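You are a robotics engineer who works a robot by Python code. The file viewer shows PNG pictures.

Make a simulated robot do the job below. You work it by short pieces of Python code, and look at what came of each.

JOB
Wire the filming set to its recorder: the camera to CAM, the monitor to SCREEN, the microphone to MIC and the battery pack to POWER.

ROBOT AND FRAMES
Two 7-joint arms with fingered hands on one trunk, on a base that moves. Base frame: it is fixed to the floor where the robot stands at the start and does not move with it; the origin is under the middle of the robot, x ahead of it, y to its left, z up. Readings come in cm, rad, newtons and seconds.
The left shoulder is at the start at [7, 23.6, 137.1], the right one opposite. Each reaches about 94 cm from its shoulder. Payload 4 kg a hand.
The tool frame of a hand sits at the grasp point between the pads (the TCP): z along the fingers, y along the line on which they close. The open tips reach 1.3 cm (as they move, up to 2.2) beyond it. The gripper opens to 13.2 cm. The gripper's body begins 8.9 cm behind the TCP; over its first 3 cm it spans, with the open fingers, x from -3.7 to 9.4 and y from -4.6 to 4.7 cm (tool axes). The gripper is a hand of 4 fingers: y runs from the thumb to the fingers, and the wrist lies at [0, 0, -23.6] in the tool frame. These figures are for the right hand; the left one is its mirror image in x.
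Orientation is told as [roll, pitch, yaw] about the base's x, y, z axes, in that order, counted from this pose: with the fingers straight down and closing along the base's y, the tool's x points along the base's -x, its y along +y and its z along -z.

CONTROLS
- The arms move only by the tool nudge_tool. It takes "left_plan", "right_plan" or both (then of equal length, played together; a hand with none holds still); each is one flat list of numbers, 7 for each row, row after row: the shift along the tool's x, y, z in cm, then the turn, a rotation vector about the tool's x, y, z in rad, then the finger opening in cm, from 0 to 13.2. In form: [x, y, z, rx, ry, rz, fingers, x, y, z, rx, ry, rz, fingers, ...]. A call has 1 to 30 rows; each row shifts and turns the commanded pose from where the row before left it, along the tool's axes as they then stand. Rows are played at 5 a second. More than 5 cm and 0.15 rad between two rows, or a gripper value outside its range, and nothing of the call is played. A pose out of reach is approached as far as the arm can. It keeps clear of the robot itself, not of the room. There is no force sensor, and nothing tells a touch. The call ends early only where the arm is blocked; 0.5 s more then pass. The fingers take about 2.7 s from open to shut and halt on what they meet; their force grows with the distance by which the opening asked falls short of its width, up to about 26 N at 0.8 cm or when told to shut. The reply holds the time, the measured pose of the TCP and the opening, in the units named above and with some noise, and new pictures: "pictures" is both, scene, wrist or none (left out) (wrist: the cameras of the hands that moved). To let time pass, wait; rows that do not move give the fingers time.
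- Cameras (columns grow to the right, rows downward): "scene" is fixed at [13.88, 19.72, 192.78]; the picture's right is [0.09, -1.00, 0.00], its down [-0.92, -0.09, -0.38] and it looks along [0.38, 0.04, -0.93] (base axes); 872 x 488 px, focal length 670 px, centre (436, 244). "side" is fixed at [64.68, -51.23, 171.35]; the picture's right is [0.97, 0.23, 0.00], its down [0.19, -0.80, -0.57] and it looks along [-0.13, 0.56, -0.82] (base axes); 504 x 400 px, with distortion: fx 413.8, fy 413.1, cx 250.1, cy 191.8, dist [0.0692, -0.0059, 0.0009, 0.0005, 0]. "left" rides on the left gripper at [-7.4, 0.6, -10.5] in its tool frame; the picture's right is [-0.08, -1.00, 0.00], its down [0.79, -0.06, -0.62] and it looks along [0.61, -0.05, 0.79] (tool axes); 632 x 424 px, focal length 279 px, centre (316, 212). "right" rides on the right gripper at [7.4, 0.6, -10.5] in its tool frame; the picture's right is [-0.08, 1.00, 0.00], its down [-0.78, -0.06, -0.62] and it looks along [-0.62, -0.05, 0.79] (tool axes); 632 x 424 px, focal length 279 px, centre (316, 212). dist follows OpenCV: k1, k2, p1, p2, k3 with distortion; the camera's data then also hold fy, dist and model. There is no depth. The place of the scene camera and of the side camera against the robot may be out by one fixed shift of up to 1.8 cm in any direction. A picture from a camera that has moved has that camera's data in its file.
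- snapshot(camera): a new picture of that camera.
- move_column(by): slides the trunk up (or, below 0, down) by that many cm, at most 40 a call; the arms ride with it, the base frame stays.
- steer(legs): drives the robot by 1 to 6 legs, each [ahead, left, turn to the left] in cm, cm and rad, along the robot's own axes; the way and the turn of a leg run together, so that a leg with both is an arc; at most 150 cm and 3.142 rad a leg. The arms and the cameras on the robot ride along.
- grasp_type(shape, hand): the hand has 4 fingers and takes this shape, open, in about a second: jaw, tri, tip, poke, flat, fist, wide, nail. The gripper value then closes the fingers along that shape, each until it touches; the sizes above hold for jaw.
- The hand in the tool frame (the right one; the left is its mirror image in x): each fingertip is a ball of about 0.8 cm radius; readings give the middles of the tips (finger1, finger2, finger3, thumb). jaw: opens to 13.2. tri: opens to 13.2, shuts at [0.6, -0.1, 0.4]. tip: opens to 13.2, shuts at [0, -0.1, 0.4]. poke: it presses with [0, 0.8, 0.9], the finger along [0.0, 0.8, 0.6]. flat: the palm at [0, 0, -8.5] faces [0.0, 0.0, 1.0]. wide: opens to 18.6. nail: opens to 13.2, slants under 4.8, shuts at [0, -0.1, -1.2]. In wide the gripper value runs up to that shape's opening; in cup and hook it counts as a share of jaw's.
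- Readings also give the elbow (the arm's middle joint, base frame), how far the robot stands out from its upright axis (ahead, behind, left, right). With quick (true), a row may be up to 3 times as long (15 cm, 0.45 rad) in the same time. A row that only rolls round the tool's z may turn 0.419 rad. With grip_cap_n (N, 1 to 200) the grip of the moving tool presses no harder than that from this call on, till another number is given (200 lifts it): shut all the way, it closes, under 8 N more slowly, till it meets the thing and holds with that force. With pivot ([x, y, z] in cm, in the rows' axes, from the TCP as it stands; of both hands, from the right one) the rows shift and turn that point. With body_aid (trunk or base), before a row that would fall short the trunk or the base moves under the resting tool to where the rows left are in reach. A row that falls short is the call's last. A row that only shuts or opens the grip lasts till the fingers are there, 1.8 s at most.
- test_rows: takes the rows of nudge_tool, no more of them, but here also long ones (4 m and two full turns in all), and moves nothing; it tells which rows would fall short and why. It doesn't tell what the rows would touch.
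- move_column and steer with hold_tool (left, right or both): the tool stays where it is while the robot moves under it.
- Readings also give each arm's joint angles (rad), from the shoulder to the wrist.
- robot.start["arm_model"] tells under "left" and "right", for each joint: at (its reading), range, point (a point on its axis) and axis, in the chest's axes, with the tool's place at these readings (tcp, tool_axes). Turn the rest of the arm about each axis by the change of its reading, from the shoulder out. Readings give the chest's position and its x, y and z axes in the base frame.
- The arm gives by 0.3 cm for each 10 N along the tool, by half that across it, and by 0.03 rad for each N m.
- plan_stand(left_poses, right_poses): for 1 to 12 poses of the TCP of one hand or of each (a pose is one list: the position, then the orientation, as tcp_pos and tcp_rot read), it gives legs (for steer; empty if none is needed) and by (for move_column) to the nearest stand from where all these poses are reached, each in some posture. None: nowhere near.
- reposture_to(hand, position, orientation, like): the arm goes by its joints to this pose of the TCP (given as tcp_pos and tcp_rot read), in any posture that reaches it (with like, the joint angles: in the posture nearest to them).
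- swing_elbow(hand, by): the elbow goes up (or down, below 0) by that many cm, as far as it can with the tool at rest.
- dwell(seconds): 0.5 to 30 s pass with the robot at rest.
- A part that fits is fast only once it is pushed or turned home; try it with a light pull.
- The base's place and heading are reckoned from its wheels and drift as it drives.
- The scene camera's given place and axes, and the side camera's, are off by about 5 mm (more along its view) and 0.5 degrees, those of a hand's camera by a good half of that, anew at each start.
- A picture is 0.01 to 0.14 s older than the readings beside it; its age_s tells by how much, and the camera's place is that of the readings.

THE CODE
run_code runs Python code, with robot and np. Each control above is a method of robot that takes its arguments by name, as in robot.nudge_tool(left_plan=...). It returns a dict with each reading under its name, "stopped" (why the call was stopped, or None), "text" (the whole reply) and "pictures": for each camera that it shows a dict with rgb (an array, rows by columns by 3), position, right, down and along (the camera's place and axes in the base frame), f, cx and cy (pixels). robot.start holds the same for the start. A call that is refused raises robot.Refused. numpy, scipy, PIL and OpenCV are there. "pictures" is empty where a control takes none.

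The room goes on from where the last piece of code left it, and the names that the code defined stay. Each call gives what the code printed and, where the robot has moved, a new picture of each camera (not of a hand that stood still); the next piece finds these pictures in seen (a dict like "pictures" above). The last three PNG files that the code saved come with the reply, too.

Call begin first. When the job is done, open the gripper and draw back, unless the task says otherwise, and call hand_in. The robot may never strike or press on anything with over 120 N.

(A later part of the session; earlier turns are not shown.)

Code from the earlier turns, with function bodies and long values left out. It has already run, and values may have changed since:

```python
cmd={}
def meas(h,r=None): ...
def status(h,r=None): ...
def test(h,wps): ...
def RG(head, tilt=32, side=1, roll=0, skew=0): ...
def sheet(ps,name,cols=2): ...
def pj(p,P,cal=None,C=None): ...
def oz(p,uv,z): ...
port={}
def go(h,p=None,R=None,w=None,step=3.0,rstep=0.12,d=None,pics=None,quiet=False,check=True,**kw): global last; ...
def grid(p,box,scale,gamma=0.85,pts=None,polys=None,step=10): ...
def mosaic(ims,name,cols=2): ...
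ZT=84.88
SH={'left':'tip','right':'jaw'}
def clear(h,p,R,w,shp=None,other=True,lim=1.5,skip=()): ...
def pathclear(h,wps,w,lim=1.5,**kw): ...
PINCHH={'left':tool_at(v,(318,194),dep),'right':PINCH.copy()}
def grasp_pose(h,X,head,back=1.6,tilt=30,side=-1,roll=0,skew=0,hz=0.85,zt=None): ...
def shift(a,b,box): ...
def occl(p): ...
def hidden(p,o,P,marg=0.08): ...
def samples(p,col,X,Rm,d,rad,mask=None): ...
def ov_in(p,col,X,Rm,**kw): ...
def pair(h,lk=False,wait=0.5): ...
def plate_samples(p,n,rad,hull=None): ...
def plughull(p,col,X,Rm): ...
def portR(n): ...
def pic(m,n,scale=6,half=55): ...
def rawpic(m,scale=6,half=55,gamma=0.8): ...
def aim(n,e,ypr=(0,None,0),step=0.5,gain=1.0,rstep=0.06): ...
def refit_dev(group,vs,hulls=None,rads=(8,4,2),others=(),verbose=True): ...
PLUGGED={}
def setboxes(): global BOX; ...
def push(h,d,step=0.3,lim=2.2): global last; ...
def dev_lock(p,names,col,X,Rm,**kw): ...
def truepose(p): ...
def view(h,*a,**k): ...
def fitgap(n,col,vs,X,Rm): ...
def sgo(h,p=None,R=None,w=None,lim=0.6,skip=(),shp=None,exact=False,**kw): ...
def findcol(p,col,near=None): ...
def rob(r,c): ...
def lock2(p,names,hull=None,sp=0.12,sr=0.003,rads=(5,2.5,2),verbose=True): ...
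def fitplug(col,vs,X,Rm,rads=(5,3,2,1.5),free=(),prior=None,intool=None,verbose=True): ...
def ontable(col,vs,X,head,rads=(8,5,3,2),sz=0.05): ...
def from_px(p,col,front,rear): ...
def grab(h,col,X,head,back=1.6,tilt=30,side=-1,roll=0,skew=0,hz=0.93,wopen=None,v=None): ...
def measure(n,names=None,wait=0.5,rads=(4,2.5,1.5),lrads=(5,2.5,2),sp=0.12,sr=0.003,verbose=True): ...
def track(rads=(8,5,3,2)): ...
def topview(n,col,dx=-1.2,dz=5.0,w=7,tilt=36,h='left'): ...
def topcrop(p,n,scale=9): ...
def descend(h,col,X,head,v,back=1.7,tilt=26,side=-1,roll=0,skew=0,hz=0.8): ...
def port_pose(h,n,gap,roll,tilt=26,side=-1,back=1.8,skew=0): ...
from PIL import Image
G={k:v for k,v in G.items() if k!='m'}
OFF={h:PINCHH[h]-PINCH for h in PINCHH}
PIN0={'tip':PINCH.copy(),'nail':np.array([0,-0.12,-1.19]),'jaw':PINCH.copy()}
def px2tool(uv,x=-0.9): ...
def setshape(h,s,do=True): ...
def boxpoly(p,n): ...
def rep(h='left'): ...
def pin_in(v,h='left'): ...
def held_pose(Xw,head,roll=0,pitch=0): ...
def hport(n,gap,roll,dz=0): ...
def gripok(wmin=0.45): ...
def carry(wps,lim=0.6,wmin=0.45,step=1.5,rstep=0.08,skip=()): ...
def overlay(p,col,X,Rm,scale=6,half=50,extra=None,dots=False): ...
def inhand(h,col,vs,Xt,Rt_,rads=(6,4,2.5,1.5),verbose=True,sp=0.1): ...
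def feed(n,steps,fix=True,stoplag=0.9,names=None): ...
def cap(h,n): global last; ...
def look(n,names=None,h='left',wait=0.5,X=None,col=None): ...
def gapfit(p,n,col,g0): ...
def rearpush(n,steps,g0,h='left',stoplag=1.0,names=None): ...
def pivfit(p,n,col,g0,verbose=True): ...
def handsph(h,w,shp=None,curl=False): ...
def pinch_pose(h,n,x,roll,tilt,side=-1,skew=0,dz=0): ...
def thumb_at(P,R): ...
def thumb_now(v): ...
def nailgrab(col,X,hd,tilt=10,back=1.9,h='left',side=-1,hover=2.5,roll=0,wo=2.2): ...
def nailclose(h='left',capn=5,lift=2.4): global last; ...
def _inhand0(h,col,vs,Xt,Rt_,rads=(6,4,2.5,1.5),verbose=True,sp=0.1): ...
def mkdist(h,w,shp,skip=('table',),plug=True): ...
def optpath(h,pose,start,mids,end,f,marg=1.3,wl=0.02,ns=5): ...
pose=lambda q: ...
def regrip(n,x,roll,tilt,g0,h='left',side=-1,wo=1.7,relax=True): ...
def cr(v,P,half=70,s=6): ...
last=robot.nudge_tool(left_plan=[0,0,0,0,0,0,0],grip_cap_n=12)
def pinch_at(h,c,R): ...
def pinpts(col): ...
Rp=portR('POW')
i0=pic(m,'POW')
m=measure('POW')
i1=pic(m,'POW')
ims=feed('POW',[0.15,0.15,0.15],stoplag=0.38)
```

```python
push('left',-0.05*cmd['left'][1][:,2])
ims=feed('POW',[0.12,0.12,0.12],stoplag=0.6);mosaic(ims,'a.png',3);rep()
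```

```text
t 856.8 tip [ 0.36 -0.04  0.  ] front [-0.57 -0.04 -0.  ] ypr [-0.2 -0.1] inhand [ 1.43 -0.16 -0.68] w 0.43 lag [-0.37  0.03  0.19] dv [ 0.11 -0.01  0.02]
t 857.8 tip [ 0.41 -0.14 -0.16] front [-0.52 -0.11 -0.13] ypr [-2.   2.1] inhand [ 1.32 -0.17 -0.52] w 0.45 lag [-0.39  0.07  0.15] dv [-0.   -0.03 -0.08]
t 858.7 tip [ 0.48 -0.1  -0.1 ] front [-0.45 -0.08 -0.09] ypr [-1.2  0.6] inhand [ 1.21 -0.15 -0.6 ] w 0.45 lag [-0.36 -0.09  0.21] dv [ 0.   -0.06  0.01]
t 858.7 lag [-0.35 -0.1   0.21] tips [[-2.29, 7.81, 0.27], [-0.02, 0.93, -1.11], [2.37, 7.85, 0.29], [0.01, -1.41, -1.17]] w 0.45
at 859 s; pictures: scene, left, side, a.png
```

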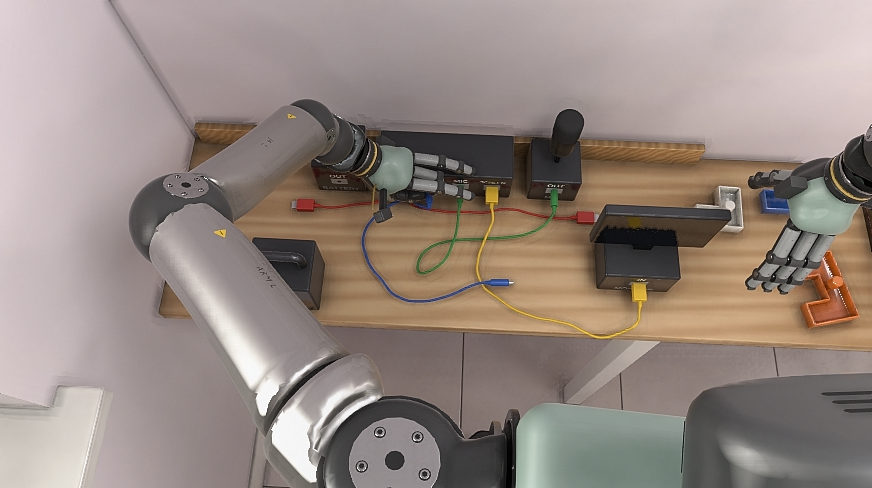

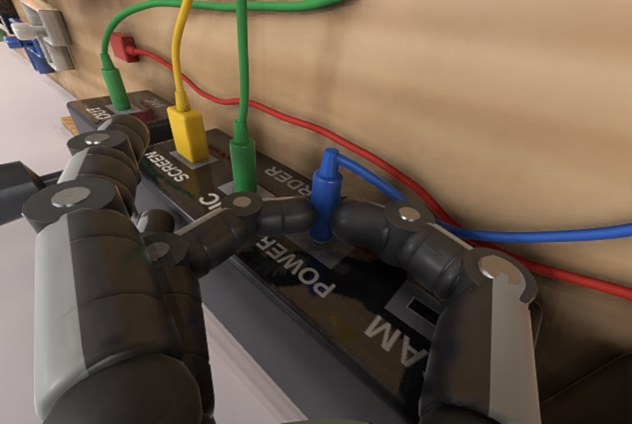

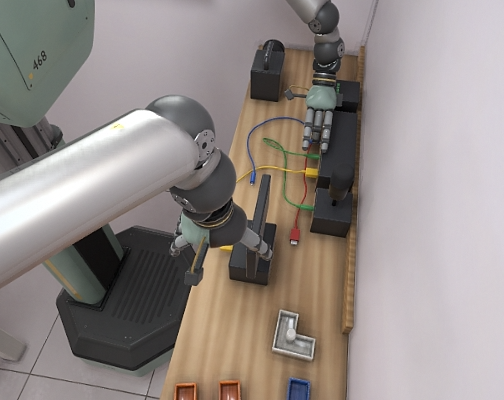

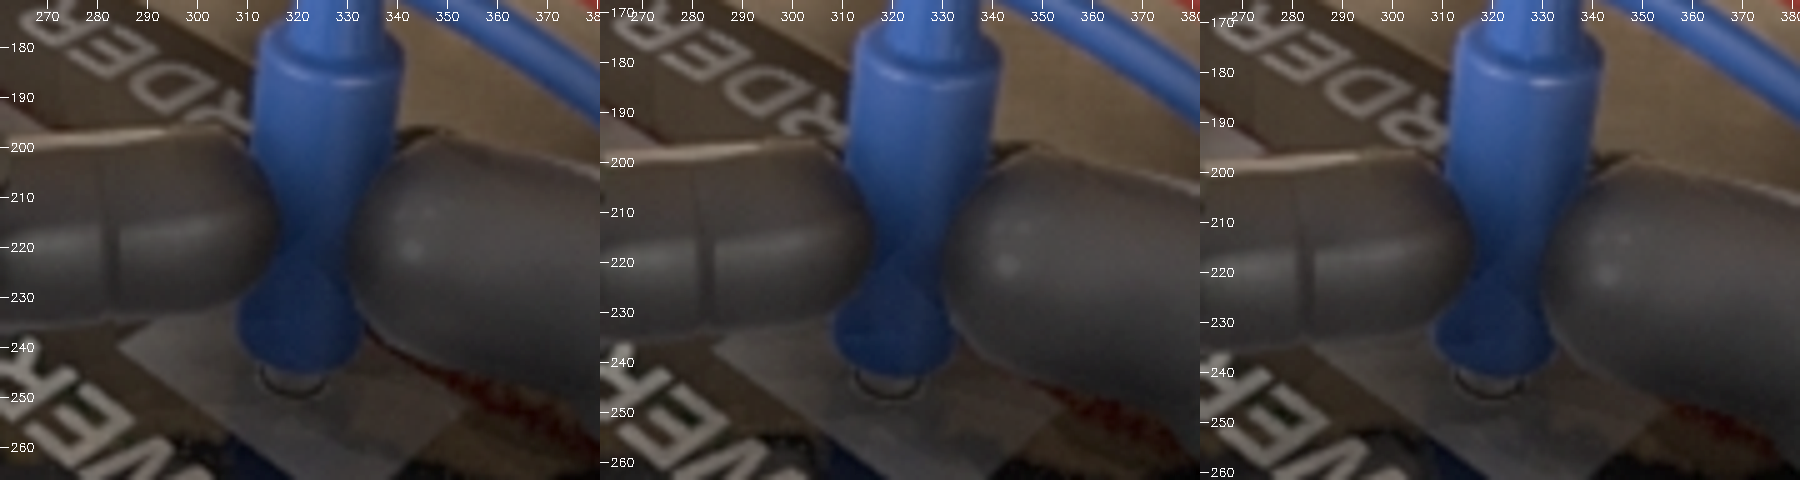

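```python
ims=[]
for s in (-0.35,-0.12,-0.1):
    push('left',Rp@[s,0,0]);m=measure('POW',verbose=False);print('pinch',m['pinch'],'front',m['front'],'lag',m['lag'],last['left_width']);ims.append(grid(m['p'],(290,215,350,275),9,gamma=0.55))
mosaic(ims,'a.png',3)
```

```text
pinch [-1.79  0.16  0.38] front [-0.49 -0.21 -0.29] lag [-0.02 -0.09  0.21] 0.45
pinch [-1.83  0.17  0.39] front [-0.48 -0.04 -0.03] lag [ 0.07 -0.09  0.22] 0.45
pinch [-1.87  0.16  0.42] front [-0.49 -0.08 -0.07] lag [ 0.09 -0.12  0.19] 0.45
at 862 s; pictures: scene, side, a.png
```

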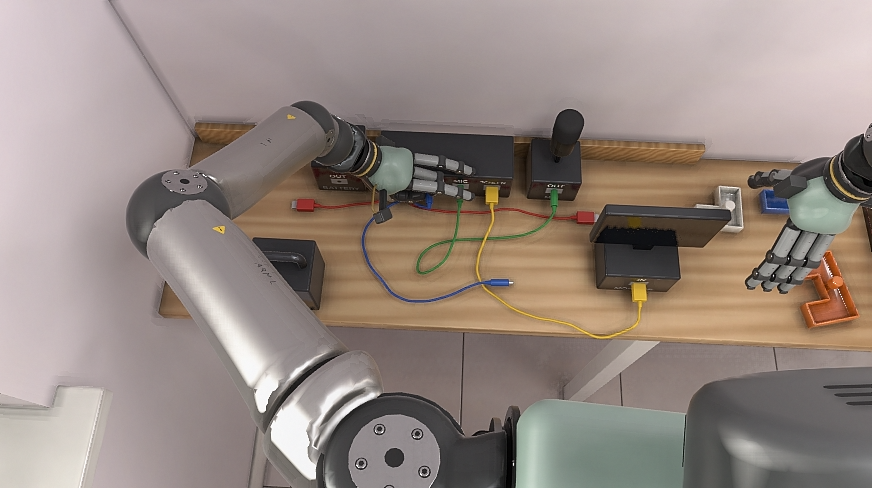

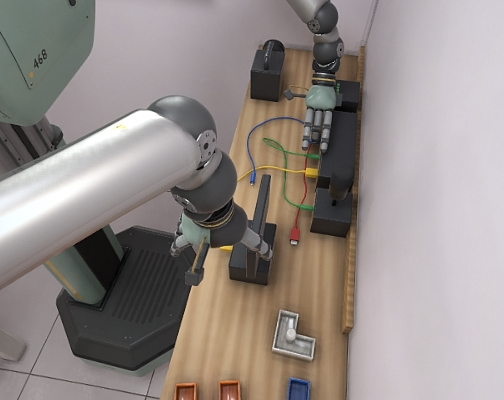

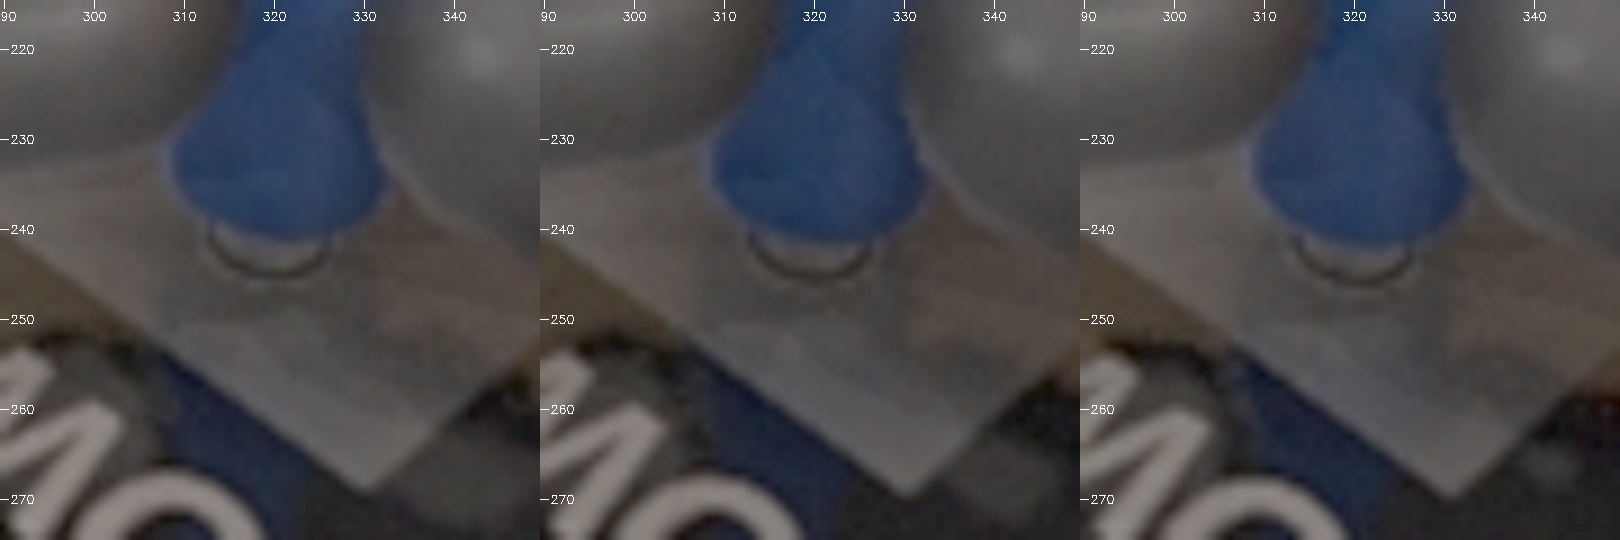

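```python
push('left',Rp@[0.1,0,0])
i0,g=regrip('POW',-2.7,42,15,0.49,relax=False,wo=1.6);mosaic([i0],'a.png',1)
```

```text
[(0.55, 'rec', 'palm'), (0.69, 'table', 'th'), (0.72, 'rec', 'th')] [(0.35, 'rec', 'f3')]
[-2.67 -0.05  0.23]
[-2.73  0.   -0.02]
gap 0.5520014829623326
front [-0.43 -0.03 -0.03] yaw,pitch [ 2.49 -2.75] rear [-3.13 -0.14 -0.16] n 88
at 867 s; pictures: scene, left, side, a.png
```

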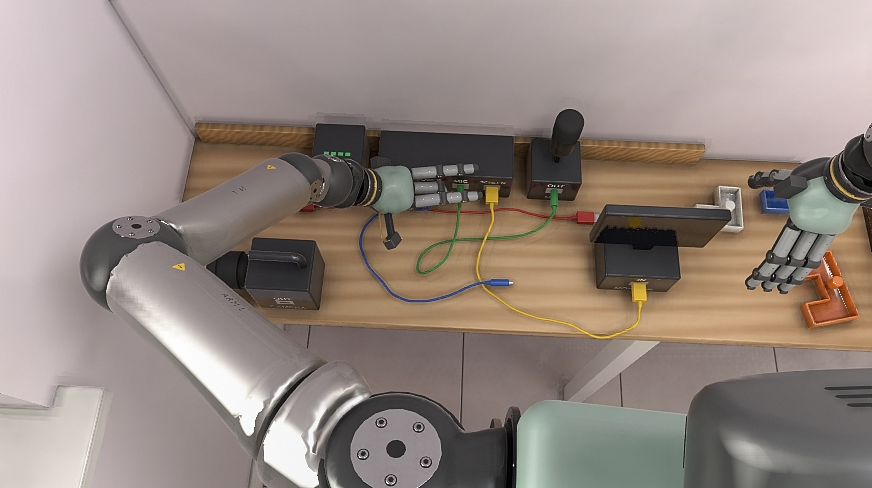

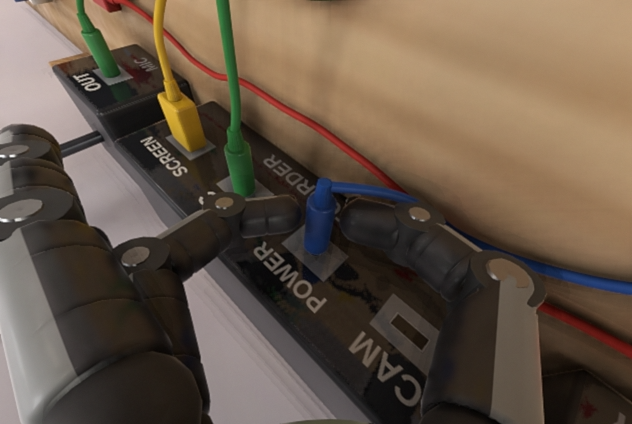

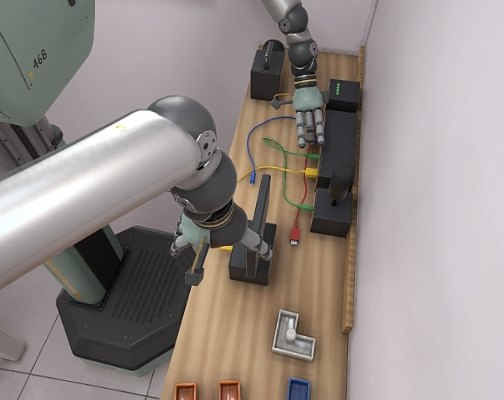

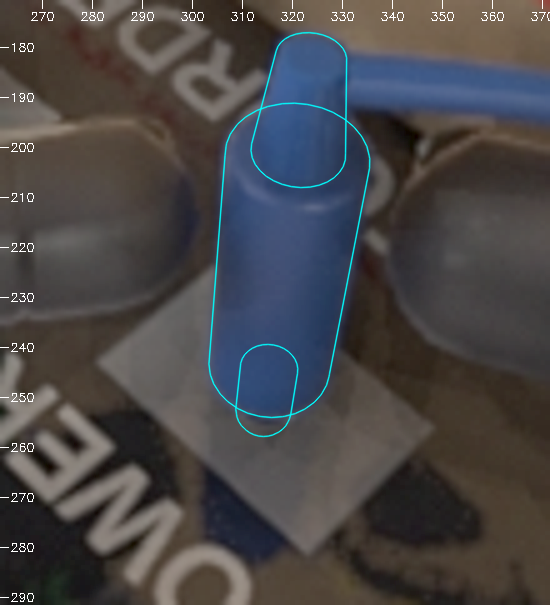

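```python
def homepush(n,g0,steps,h='left',stoplag=0.8,done=0.02,ax=(0,0)):
    ims=[];Rp=portR(n);g=g0;c=np.zeros(3);nd=0
    for s in steps:
        push(h,Rp@(np.array([s,0,0])+c));p=look(n,None,h);g=gapfit(p,n,G['col'],g);lag=Rp.T@(meas(h)[0]-cmd[h][0])
        c=-0.7*(p['pinch']-np.r_[0,ax])*[0,1,1]
        print('t %.1f gap %.2f'%(last['time_s'],g),'pinch',p['pinch'],'lag',lag,'w',last[h+'_width'],'dv',p.get('dv',np.zeros(3))[:3])
        q=pj(p,port[n]-Rp[:,0]*2)[0];ims.append(grid(p,(q[0]-55,q[1]-55,q[0]+55,q[1]+55),5,gamma=0.65))
        if lag[0]<-stoplag or (g<done and lag[0]<-0.6): break
    return ims,g
go('left',w=0,quiet=True,grip_cap_n=20)
ims,g=homepush('POW',0.5,[0,0.25,0.2,0.2,0.2,0.2,0.15,0.15]);mosaic(ims,'a.png',3);rep()
```

```text
t 869.2 gap 0.49 pinch [-2.73 -0.01 -0.02] lag [ 0.06 -0.11  0.34] w 0.58 dv [0.   0.04 0.12]
t 870.3 gap 0.51 pinch [-2.68 -0.01 -0.06] lag [-0.16 -0.11  0.29] w 0.58 dv [-0.04 -0.05  0.03]
t 871.5 gap 0.51 pinch [-2.65 -0.03 -0.06] lag [-0.36 -0.1   0.12] w 0.6 dv [-0.03 -0.07  0.13]
t 872.3 gap 0.50 pinch [-2.62 -0.01 -0.09] lag [-0.53 -0.1   0.05] w 0.6 dv [-0.03 -0.07  0.13]
t 873.3 gap 0.12 pinch [-2.27  0.02 -0.03] lag [-0.31  0.01  0.04] w 0.61 dv [-0.02 -0.01  0.07]
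t 874.4 gap -0.01 pinch [-2.15  0.   -0.  ] lag [-0.46 -0.05  0.11] w 0.61 dv [ 0.01 -0.14 -0.04]
t 875.3 gap -0.00 pinch [-2.12 -0.   -0.03] lag [-0.58 -0.04  0.08] w 0.62 dv [-0.   -0.13 -0.03]
t 876.3 gap -0.06 pinch [-2.11  0.03  0.01] lag [-0.73  0.   -0.02] w 0.62 dv [ 0.06 -0.08 -0.01]
t 876.3 lag [-0.73 -0.03 -0.02] tips [[-2.3, 7.67, 0.41], [-0.01, 1.14, -1.04], [2.3, 7.79, 0.28], [0.01, -1.17, -1.23]] w 0.62
at 876 s; pictures: scene, left, side, a.png
```

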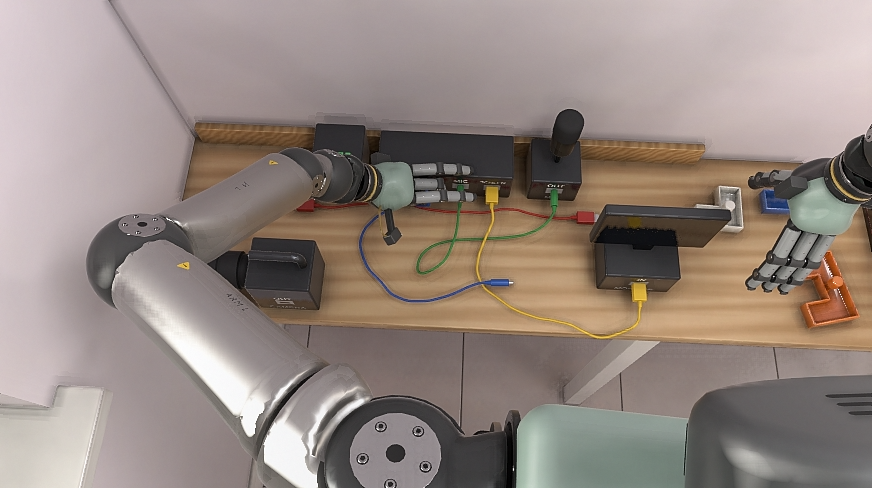

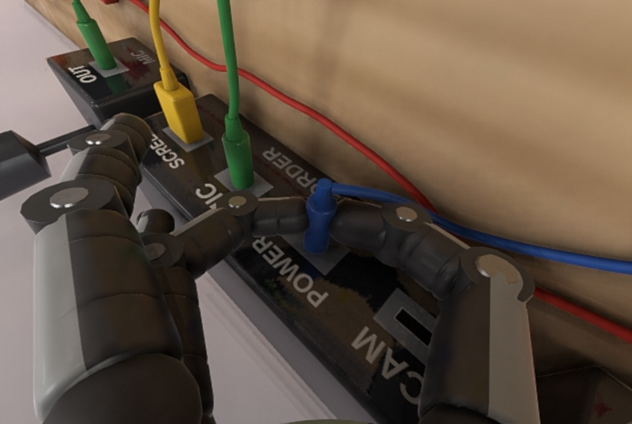

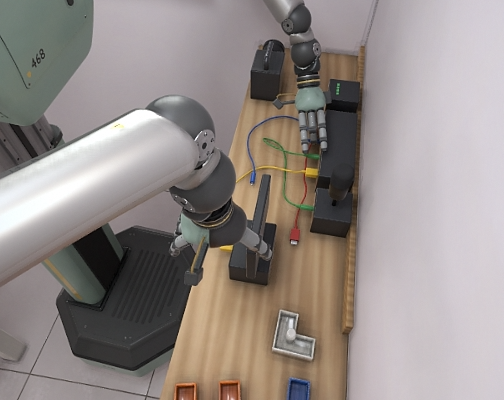

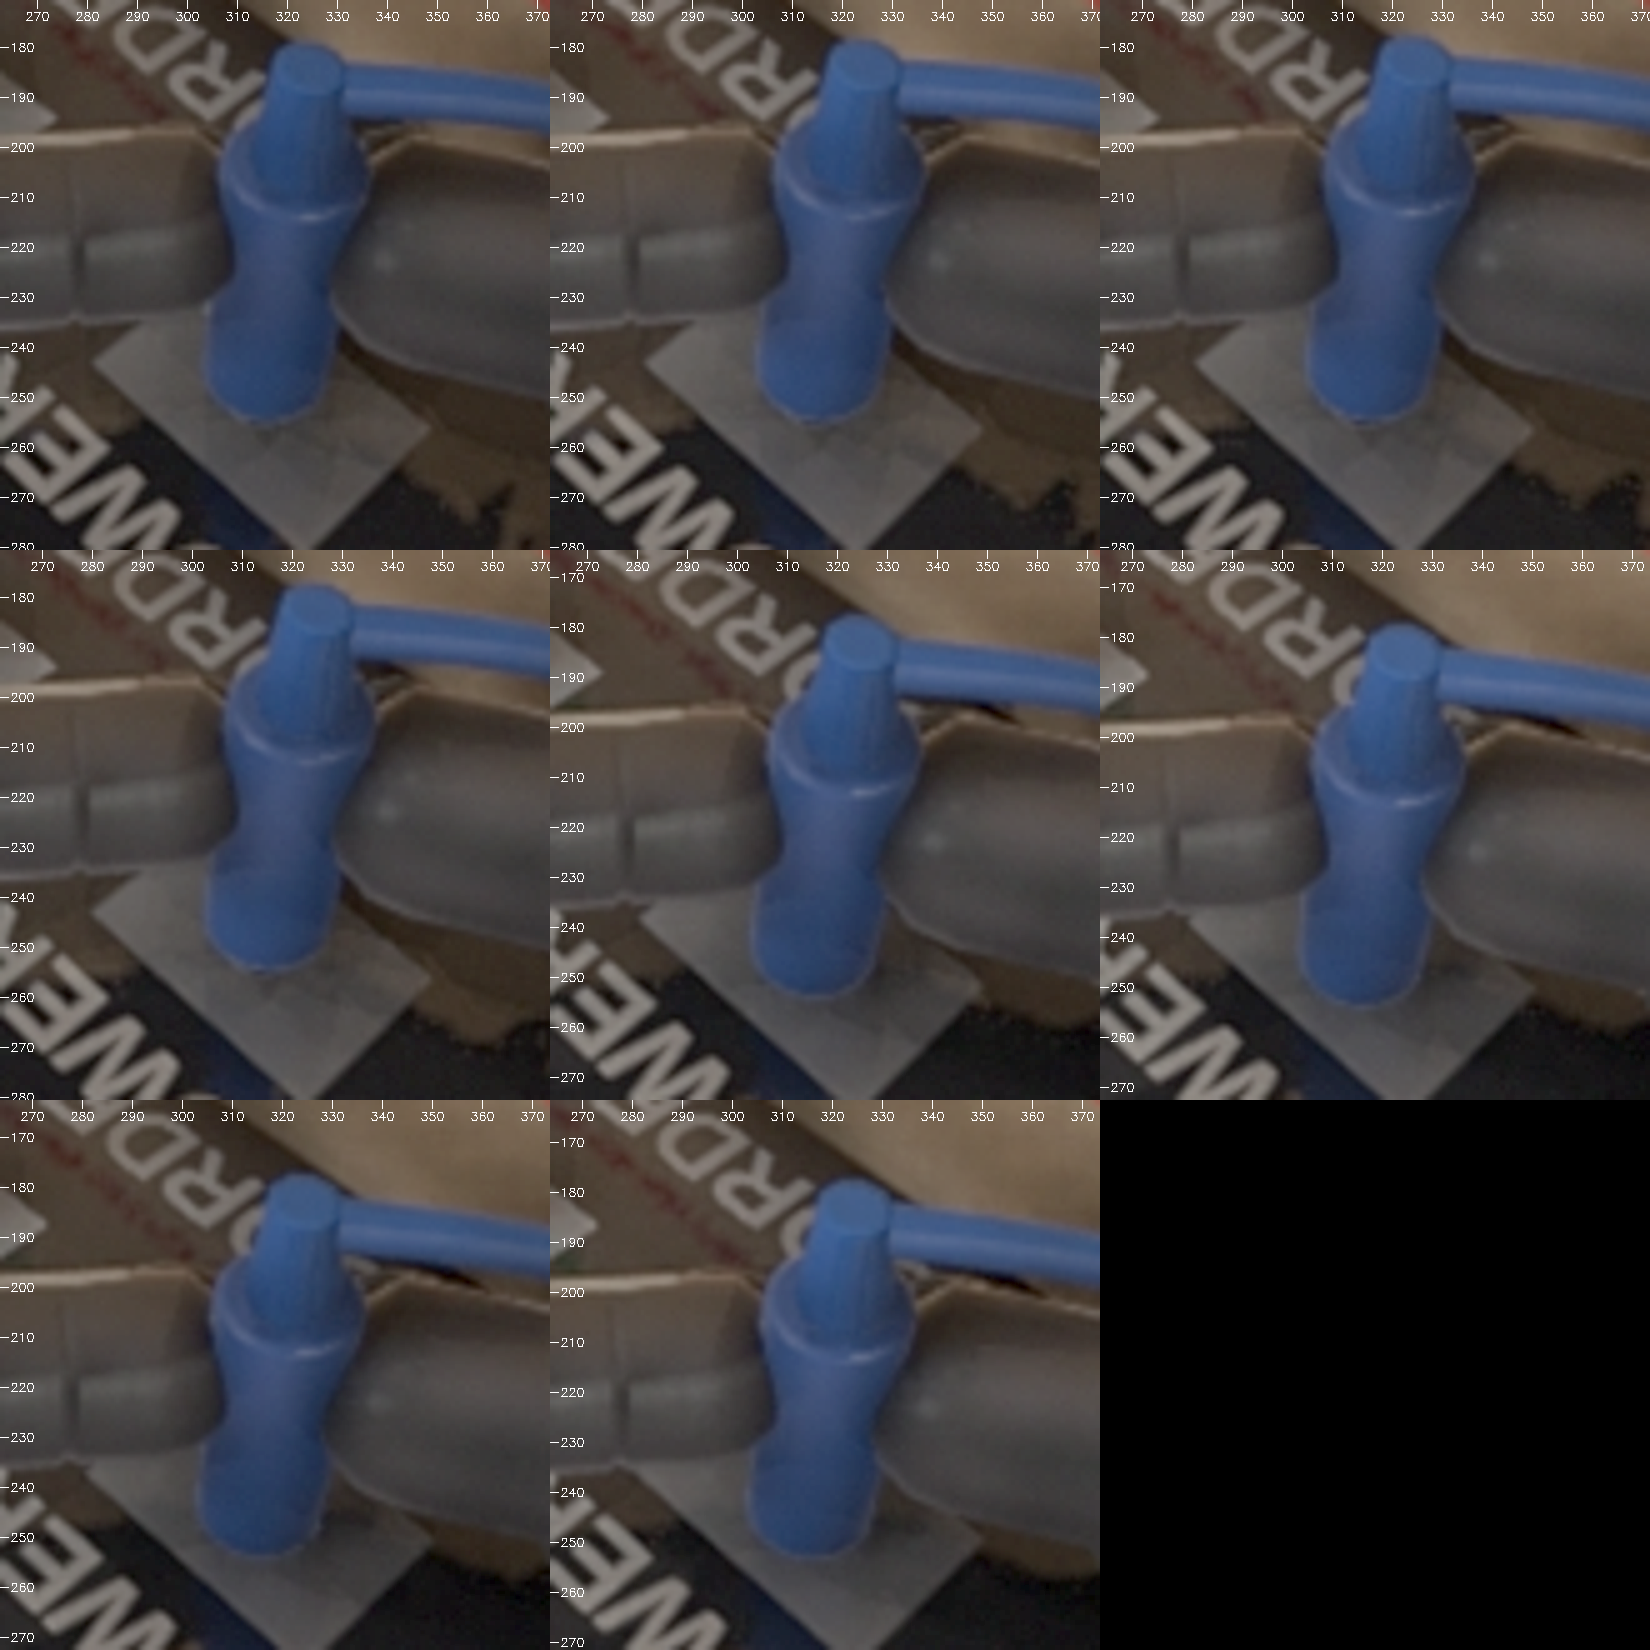

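```python
ims,g=rearpush('POW',[-0.85],0.0,stoplag=2)
push('left',Rp@[0.1,0,0]);go('left',w=2.2,quiet=True,grip_cap_n=200)
p=look('POW');print(p['pinch'],gapfit(p,'POW','blue',0.0))
p0,R0_=cmd['left'];c0=p0+R0_@PINCHH['left']
R1=RG(2.7,13,-1,roll=30);R2=RG(2.7,12,-1,roll=20)
wps=[pinch_at('left',c0+[0,1.2,2.3],R1),pinch_at('left',c0+[-1,3,6.5],R2),pinch_at('left',(56,33,101),RG(2.7,10,-1,roll=5))]
c=pathclear('left',wps,2.2,shp='nail');print(c)
if not [x for x in c if x[0]<0.5]:
    for p_,R_ in wps: go('left',p_,R_,step=1.5,rstep=0.08,quiet=True)
PLUGGED['POW']='blue';setboxes();status('left');v=view('left',lk=False)
```

```text
t 877.7 gap -0.09 pinch [-2.17  0.03  0.07] lag [ 0.02 -0.05  0.08] w 0.59 dv [-0.04  0.    0.02]
[-2.1   0.02  0.18] -0.046074679962118045
[(0.55, 'table', 'th'), (1.21, 'rec', 'th'), (1.26, 'rec', 'f2')]
left t 884.4 pos [ 56.39  32.93 100.06] rot [0.088, 0.179, -3.077] w 2.16 err [0.11 0.04 0.13] rerr [ 0.1 -0.3  0.1] elb [30.81, 54.72, 137.72] q [1.707, 1.199, -1.93, 2.044, -1.157, -0.147, 0.873]
at 885 s; pictures: scene, left, side
```

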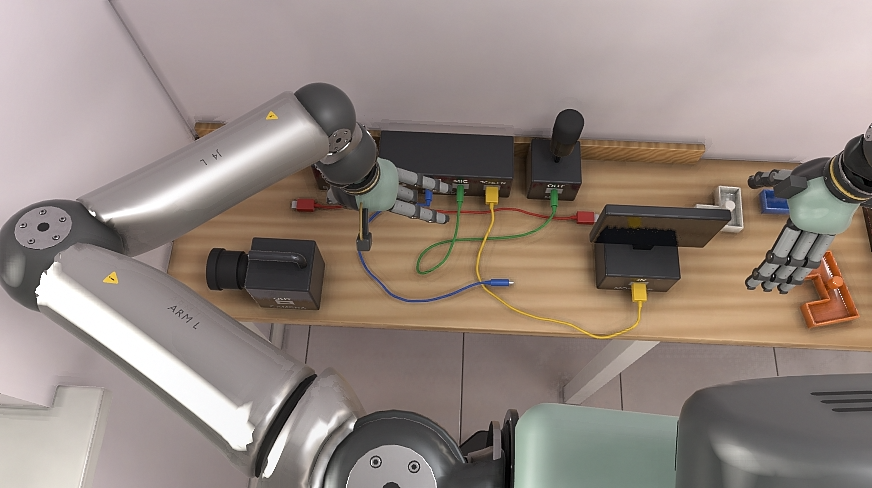

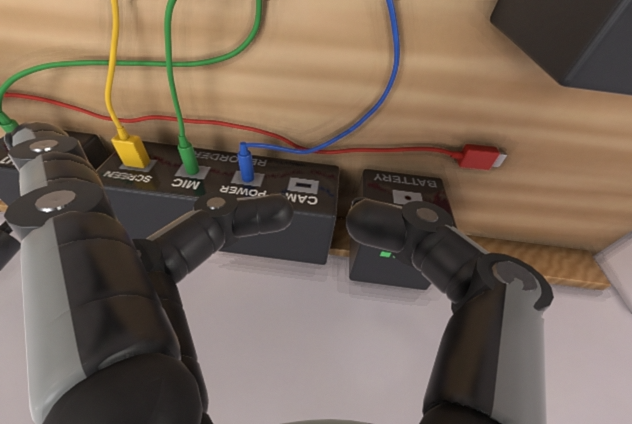

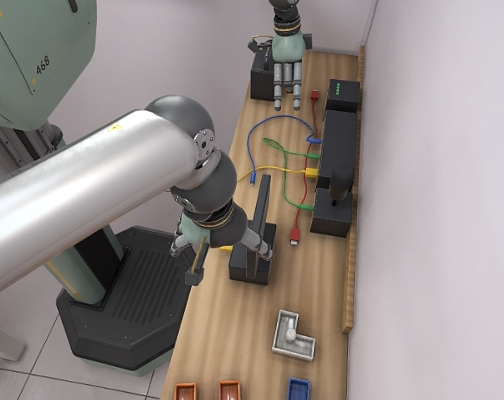

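```python
for tilt in (5,12,20,30):
  for roll in (0,15,30,38,45):
    print(tilt,roll,[[x for x in clear('left',*pinch_pose('left','bat',x,roll,tilt),0.6,shp='curl',lim=0.7)] for x in (-2.5,-2.0)])
X,hd=from_px(v,'red',(497,158),(462,156));X,hd=ontable('red',[v],X,hd);XL,hL=X,hd
SH['left']='tip';PINCHH['left']=PIN0['tip']+OFF['left']
for side in(-1,1):
  for tilt in (-15,0,26):
    gp,gR=grasp_pose('left',XL,hL,1.6,tilt,side,hz=1.0);print(side,tilt,[c for c in clear('left',gp,gR,3.2,lim=1) if c[1]!='table'])
SH['left']='nail';PINCHH['left']=PIN0['nail']+OFF['left']
```

```text
5 0 [[(-0.72, 'rec', 'f3'), (0.24, 'bat', 'f3')], [(-1.22, 'rec', 'f3'), (0.05, 'bat', 'f3')]]
5 15 [[(-0.72, 'rec', 'f3'), (-0.06, 'bat', 'f3')], [(-1.22, 'rec', 'f3'), (-0.22, 'bat', 'f3')]]
5 30 [[(-0.72, 'rec', 'f3'), (-0.13, 'bat', 'f3')], [(-1.22, 'rec', 'f3'), (-0.23, 'bat', 'f3')]]
5 38 [[(-0.4, 'rec', 'f3'), (0.0, 'bat', 'f3'), (0.58, 'cam', 'cam')], [(-0.44, 'rec', 'f3'), (-0.06, 'bat', 'f3')]]
5 45 [[(0.25, 'bat', 'f3'), (0.38, 'cam', 'cam'), (0.44, 'rec', 'f3'), (0.65, 'table', 'th')], [(0.22, 'bat', 'f3'), (0.42, 'rec', 'f3'), (0.65, 'table', 'th')]]
12 0 [[(-0.88, 'rec', 'f3'), (0.66, 'bat', 'f3')], [(-1.38, 'rec', 'f3'), (0.34, 'bat', 'f3')]]
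12 15 [[(-0.88, 'rec', 'f3'), (-0.13, 'cam', 'cam'), (0.37, 'bat', 'f3')], [(-1.38, 'rec', 'f3'), (0.05, 'bat', 'f3'), (0.25, 'cam', 'cam')]]
12 30 [[(-0.88, 'rec', 'f3'), (-0.53, 'cam', 'cam'), (0.15, 'bat', 'f3')], [(-1.19, 'rec', 'f3'), (-0.09, 'bat', 'f3'), (-0.07, 'cam', 'cam')]]
12 38 [[(-0.7, 'cam', 'cam'), (-0.2, 'rec', 'f3'), (0.2, 'bat', 'f3')], [(-0.2, 'cam', 'cam'), (-0.2, 'rec', 'f3'), (0.06, 'bat', 'f3')]]
12 45 [[(-0.71, 'cam', 'cam'), (0.29, 'bat', 'f3'), (0.62, 'table', 'th'), (0.69, 'rec', 'f3')], [(-0.21, 'cam', 'cam'), (0.25, 'bat', 'f3'), (0.62, 'table', 'th'), (0.69, 'rec', 'f3')]]
20 0 [[(-1.01, 'rec', 'f3'), (0.14, 'cam', 'cam')], [(-1.51, 'rec', 'f3'), (0.26, 'cam', 'cam')]]
20 15 [[(-1.56, 'cam', 'cam'), (-1.01, 'rec', 'f3')], [(-1.51, 'rec', 'f3'), (-1.16, 'cam', 'cam'), (0.42, 'bat', 'f3')]]
20 30 [[(-1.74, 'cam', 'cam'), (-0.87, 'rec', 'f3'), (0.44, 'bat', 'f3')], [(-1.24, 'cam', 'cam'), (-0.87, 'rec', 'f3'), (0.2, 'bat', 'f3')]]
20 38 [[(-1.75, 'cam', 'cam'), (0.11, 'rec', 'f3'), (0.44, 'bat', 'f3')], [(-1.25, 'cam', 'cam'), (0.12, 'rec', 'f3'), (0.27, 'bat', 'f3')]]
20 45 [[(-1.75, 'cam', 'cam'), (0.34, 'bat', 'f3'), (0.54, 'table', 'th')], [(-1.25, 'cam', 'cam'), (0.28, 'bat', 'f3'), (0.54, 'table', 'th')]]
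30 0 [[(-1.1, 'rec', 'f3'), (0.13, 'cam', 'cam'), (0.51, 'table', 'f1')], [(-1.6, 'rec', 'f3'), (0.12, 'cam', 'cam'), (0.51, 'table', 'f1')]]
30 15 [[(-1.13, 'cam', 'cam'), (-1.1, 'rec', 'f3')], [(-1.6, 'rec', 'f3'), (-1.13, 'cam', 'cam')]]
30 30 [[(-2.35, 'cam', 'cam'), (-0.47, 'handle', 'cam'), (-0.45, 'rec', 'f3')], [(-2.24, 'cam', 'cam'), (-0.45, 'rec', 'f3'), (0.01, 'handle', 'cam'), (0.4, 'bat', 'f3')]]
30 38 [[(-2.74, 'cam', 'cam'), (-0.29, 'handle', 'cam'), (0.48, 'cam', 'wrist'), (0.51, 'bat', 'f3'), (0.56, 'rec', 'f3')], [(-2.27, 'cam', 'cam'), (0.13, 'handle', 'cam'), (0.39, 'bat', 'f3'), (0.56, 'rec', 'f3')]]
30 45 [[(-2.76, 'cam', 'cam'), (-0.14, 'cam', 'wrist'), (0.08, 'handle', 'cam'), (0.36, 'bat', 'f3'), (0.39, 'table', 'th'), (0.69, 'handle', 'wrist')], [(-2.76, 'cam', 'cam'), (0.29, 'cam', 'wrist'), (0.33, 'bat', 'f3'), (0.39, 'table', 'th'), (0.41, 'handle', 'cam')]]
red X [61.77 48.93 85.44] ypr [94.86  0.17  0.17] n [73] med|r| 0.10 
-1 -15 [(-0.37, 'bat', 'f1')]
-1 0 [(-1.38, 'bat', 'f1'), (0.82, 'bat', 'f2')]
-1 26 [(-3.85, 'bat', 'f1'), (-2.15, 'bat', 'f2'), (-0.82, 'bat', 'palm'), (-0.45, 'bat', 'f3'), (0.38, 'rec', 'cam')]
1 -15 [(-0.78, 'cam', 'f1'), (-0.58, 'cam', 'f3')]
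1 0 [(-0.76, 'cam', 'f1'), (-0.56, 'cam', 'f3'), (0.68, 'bat', 'th')]
1 26 [(-1.88, 'bat', 'th'), (-0.75, 'bat', 'palm'), (-0.72, 'cam', 'f1'), (-0.54, 'cam', 'f3')]
at 885 s; pictures: none, as the robot has not moved
```

```python
for tilt in (-4,0,4,8):
  for roll in (20,26,32,38):
    print(tilt,roll,[[x for x in clear('left',*pinch_pose('left','bat',x,roll,tilt),0.6,shp='nail',lim=0.8)] for x in (-3.7,-2.6,-1.8)])
```

```text
-4 20 [[(0.69, 'bat', 'f3'), (0.75, 'rec', 'f3')], [(-0.34, 'rec', 'f3'), (0.31, 'bat', 'f3')], [(-0.68, 'rec', 'f3'), (0.31, 'bat', 'f3'), (0.43, 'bat', 'f2'), (0.48, 'bat', 'th')]]
-4 26 [[], [(0.42, 'rec', 'f3'), (0.54, 'bat', 'f3')], [(0.34, 'rec', 'f3'), (0.47, 'bat', 'f2'), (0.54, 'bat', 'f3'), (0.61, 'bat', 'th')]]
-4 32 [[], [], [(0.5, 'bat', 'f2'), (0.66, 'bat', 'th')]]
-4 38 [[], [], [(0.57, 'bat', 'f2'), (0.62, 'bat', 'th')]]
0 20 [[(0.75, 'rec', 'f3')], [(-0.29, 'rec', 'f3'), (0.46, 'bat', 'f3')], [(-0.53, 'rec', 'f3'), (0.43, 'bat', 'f3'), (0.69, 'bat', 'f2'), (0.74, 'bat', 'th')]]
0 26 [[], [(0.55, 'rec', 'f3'), (0.67, 'bat', 'f3')], [(0.48, 'rec', 'f3'), (0.64, 'bat', 'f3'), (0.65, 'bat', 'f2'), (0.74, 'bat', 'th')]]
0 32 [[], [], [(0.68, 'bat', 'f2'), (0.74, 'bat', 'th')]]
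0 38 [[(0.58, 'cam', 'cam')], [], [(0.71, 'bat', 'f2'), (0.74, 'bat', 'th')]]
4 20 [[(0.75, 'cam', 'cam'), (0.79, 'rec', 'f3')], [(-0.19, 'rec', 'f3'), (0.65, 'bat', 'f3')], [(-0.37, 'rec', 'f3'), (0.54, 'bat', 'f3')]]
4 26 [[(0.47, 'cam', 'cam')], [(0.69, 'rec', 'f3')], [(0.63, 'rec', 'f3'), (0.74, 'bat', 'f3')]]
4 32 [[(0.13, 'cam', 'cam')], [], []]
4 38 [[(-0.24, 'cam', 'cam')], [(0.69, 'cam', 'cam')], []]
8 20 [[(-0.06, 'cam', 'cam')], [(-0.07, 'rec', 'f3'), (0.56, 'cam', 'cam')], [(-0.22, 'rec', 'f3'), (0.65, 'bat', 'f3')]]
8 26 [[(-0.34, 'cam', 'cam')], [(0.35, 'cam', 'cam')], [(0.77, 'rec', 'f3')]]
8 32 [[(-0.68, 'cam', 'cam')], [(0.12, 'cam', 'cam')], []]
8 38 [[(-1.05, 'cam', 'cam')], [(-0.09, 'cam', 'cam')], [(0.67, 'cam', 'cam')]]
at 885 s; pictures: none, as the robot has not moved
```

```python
sgo('left',(52,18,100),RG(-45,5,-1),shp='nail',quiet=True);sgo('left',(50.5,12,92),RG(-88,0,-1),shp='nail')
v=view('left',lk=False);Image.fromarray(v['rgb']).resize((1264,848),Image.LANCZOS).save('a.png')
```

```text
left t 889.4 pos [50.58 11.86 91.95] rot [-0.006, -0.002, 1.606] w 2.16 err [ 0.08 -0.14 -0.05] rerr [ 0.1 -0.3  0. ] elb [47.14, 37.32, 135.79] q [1.585, 0.503, -2.035, 1.984, -1.143, -0.178, -0.084]
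at 890 s; pictures: scene, left, side, a.png
```

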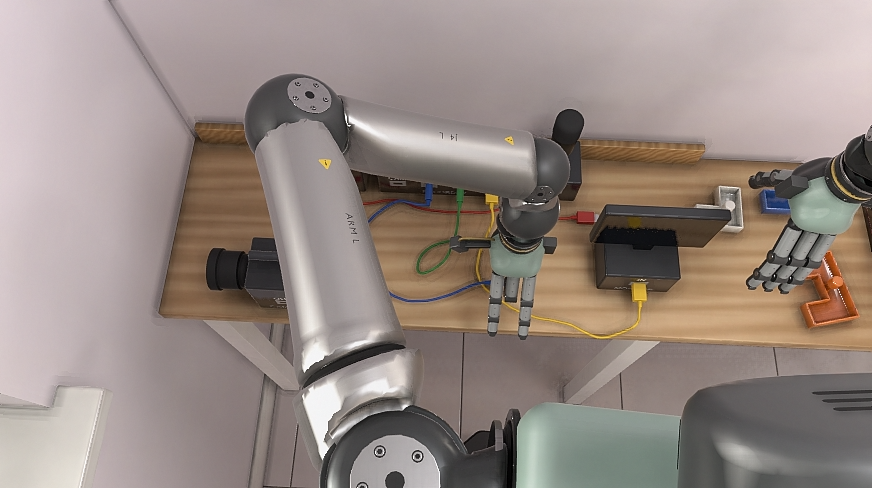

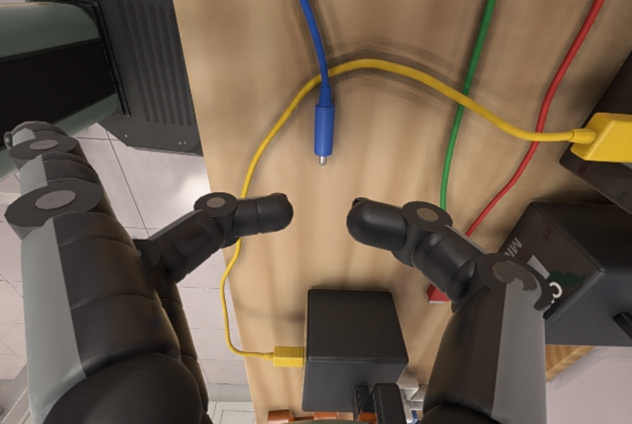

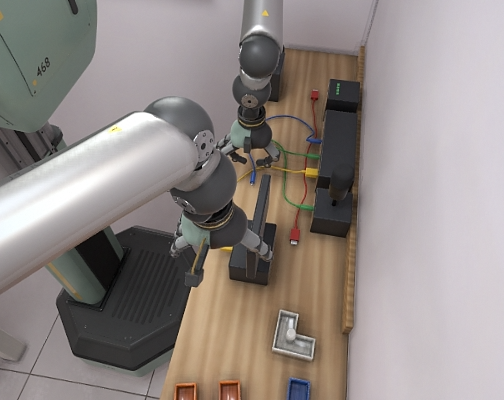

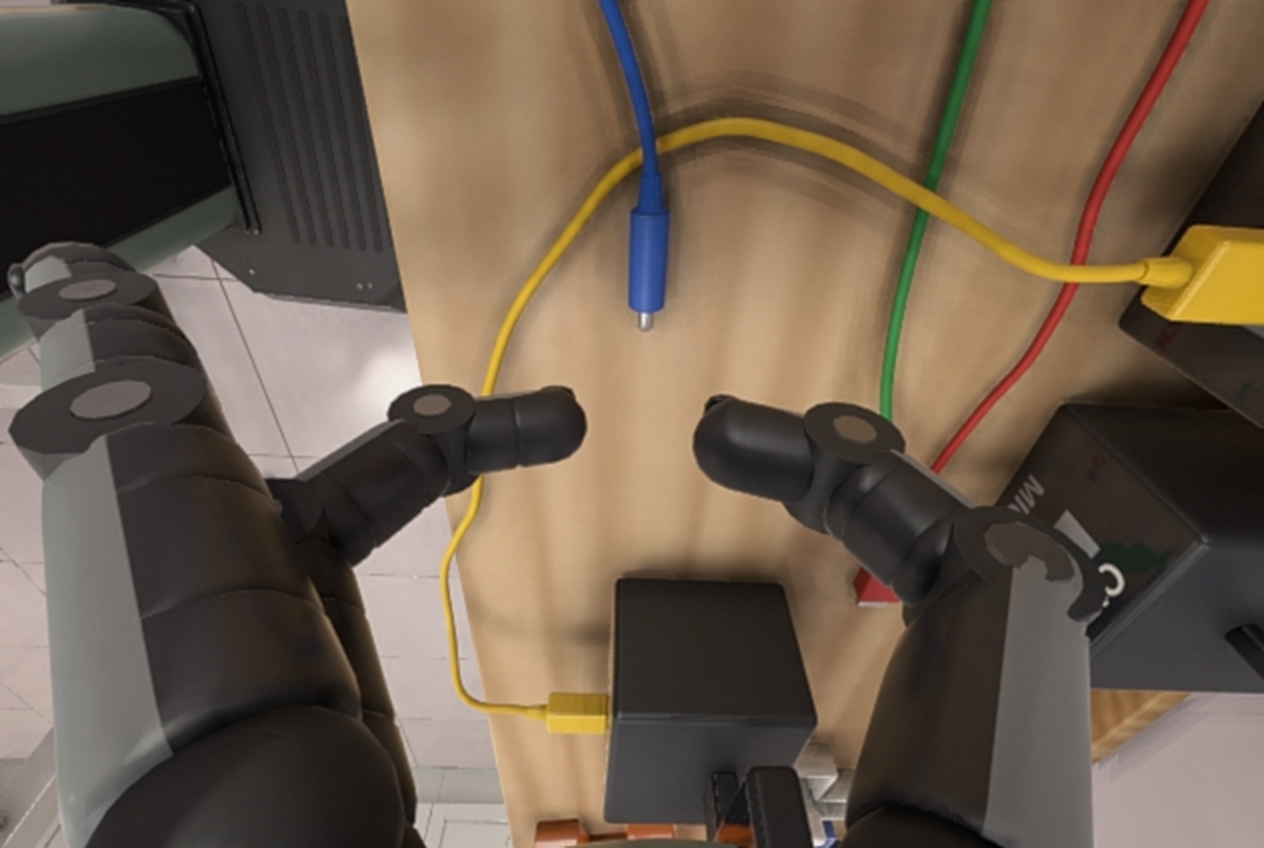

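```python
X,hd=from_px(v,'blue',(323,154),(325,105));X,hd=ontable('blue',[v],X,hd)
print(np.array([oz(v,uv,ZT+.26) for uv in [(315,82),(295,105),(275,130),(257,157),(245,195)]]))
go('left',d=(0,0,3),quiet=True);setshape('left','tip');R=RG(-95,0,-1,roll=18)
pts=[(48.7,9.6,ZT+7),(48.7,9.6,ZT+2.2),(45.9,12.2,ZT+.95),(45.9,13.8,ZT+.95)]
wps=[(thumb_at(q,R),R) for q in pts];print(pathclear('left',wps,13.2));test('left',wps)
sgo('left',*wps[0],w=13.2,quiet=True);sgo('left',*wps[1],step=1.5,quiet=True)
v=view('left',lk=False);ims=[v]
push('left',np.array([48.7,9.6,ZT+1.0])-thumb_now(v),step=0.5);v=view('left',lk=False);print(thumb_now(v));rep()
push('left',(-2.7,2.4,0),step=0.5);v=view('left',lk=False);rep();ims.append(v)
push('left',(0,1.8,0),step=0.5);v=view('left',lk=False);rep();ims.append(v)
go('left',d=(0,0,3.5),step=1,quiet=True);v=view('left',lk=False,wait=1);ims.append(v)
sheet(ims,'a.png')
```

```text
blue X [51.04 11.15 85.47] ypr [-84.63   0.07   0.  ] n [100] med|r| 0.07 
[[50.09 15.22 85.14]
 [49.05 13.83 85.14]
 [47.92 12.17 85.14]
 [46.78 10.18 85.14]
 [45.87  7.   85.14]]
tip 13.17 [[-2.2, 10.25, -1.18], [-0.01, 7.18, 0.65], [2.26, 10.21, -1.19], [0.02, -7.3, 0.49]]
[(0.09, 'table', 'th')]
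4 every row is in reach
left fingertips at the last pose, as now bent (base frame): [[30.0, 17.4, 92.9], [32.1, 14.9, 90.2], [29.6, 12.8, 92.9], [45.9, 13.7, 85.9]]
[48.86  9.63 85.88]
t 896.0 lag [ 0.14 -0.1   0.07] tips [[-2.34, 10.32, -1.26], [-0.07, 7.39, 0.53], [2.26, 10.21, -1.19], [0.04, -7.67, 0.34]] w 13.14
t 898.4 lag [0.22 0.05 0.05] tips [[-2.34, 10.32, -1.26], [-0.07, 7.39, 0.53], [2.26, 10.21, -1.19], [0.04, -7.67, 0.34]] w 13.15
t 900.2 lag [0.28 0.06 0.08] tips [[-2.34, 10.32, -1.26], [-0.07, 7.39, 0.53], [2.26, 10.21, -1.19], [0.0, -7.51, 0.4]] w 13.21
at 902 s; pictures: scene, left, side, a.png
```

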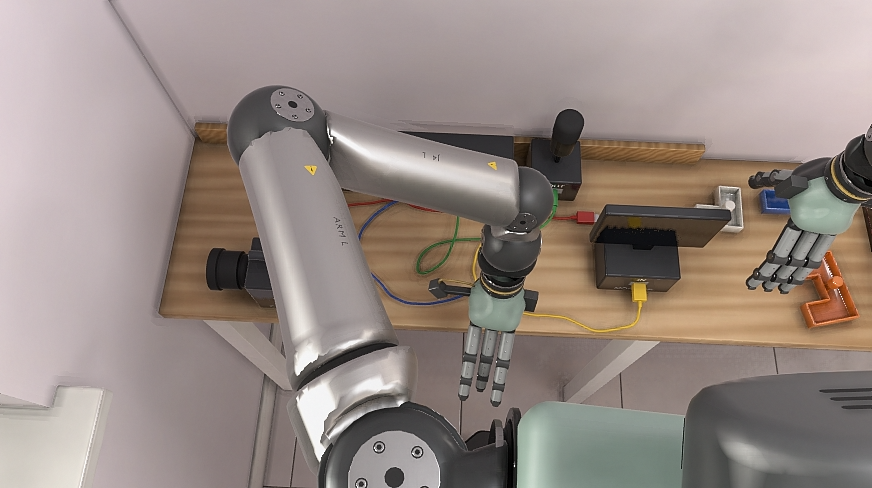

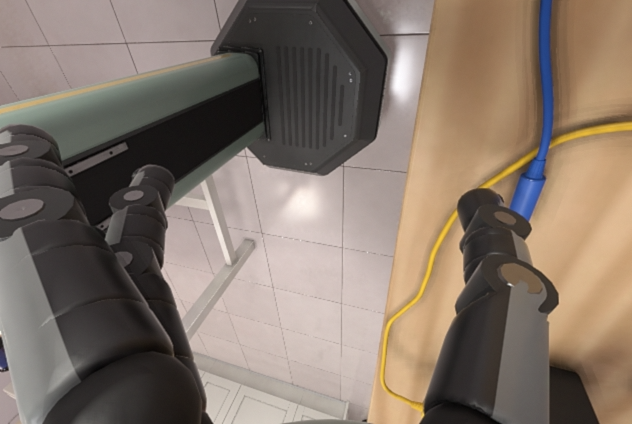

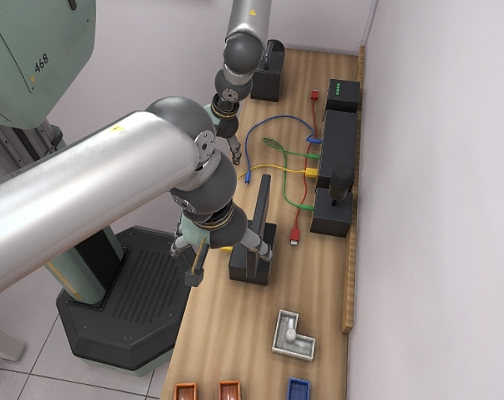

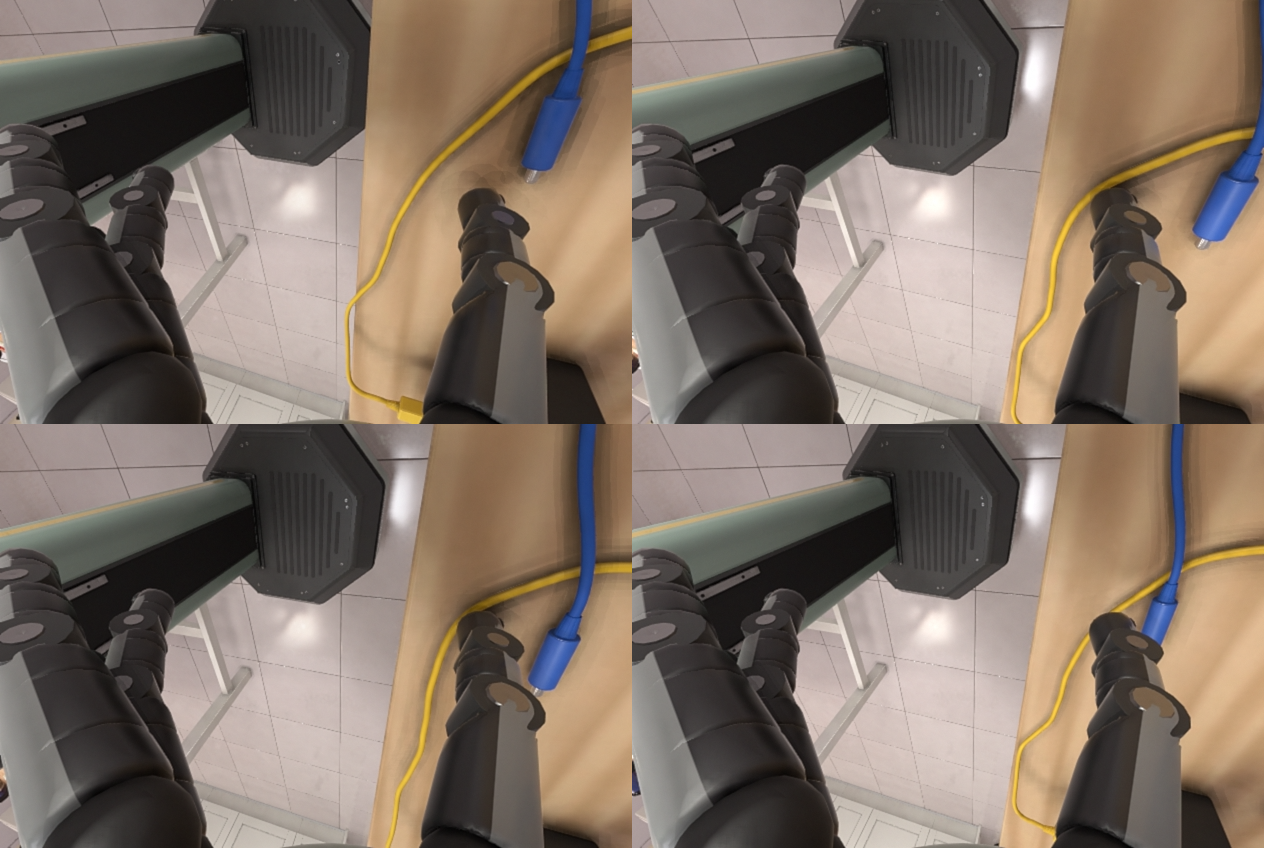

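```python
sgo('left',cmd['left'][0]+[7,-2,2],quiet=True);v=view('left',lk=False)
Image.fromarray(v['rgb']).resize((1264,848),Image.LANCZOS).save('a.png')
```

```text
at 904 s; pictures: scene, left, side, a.png
```

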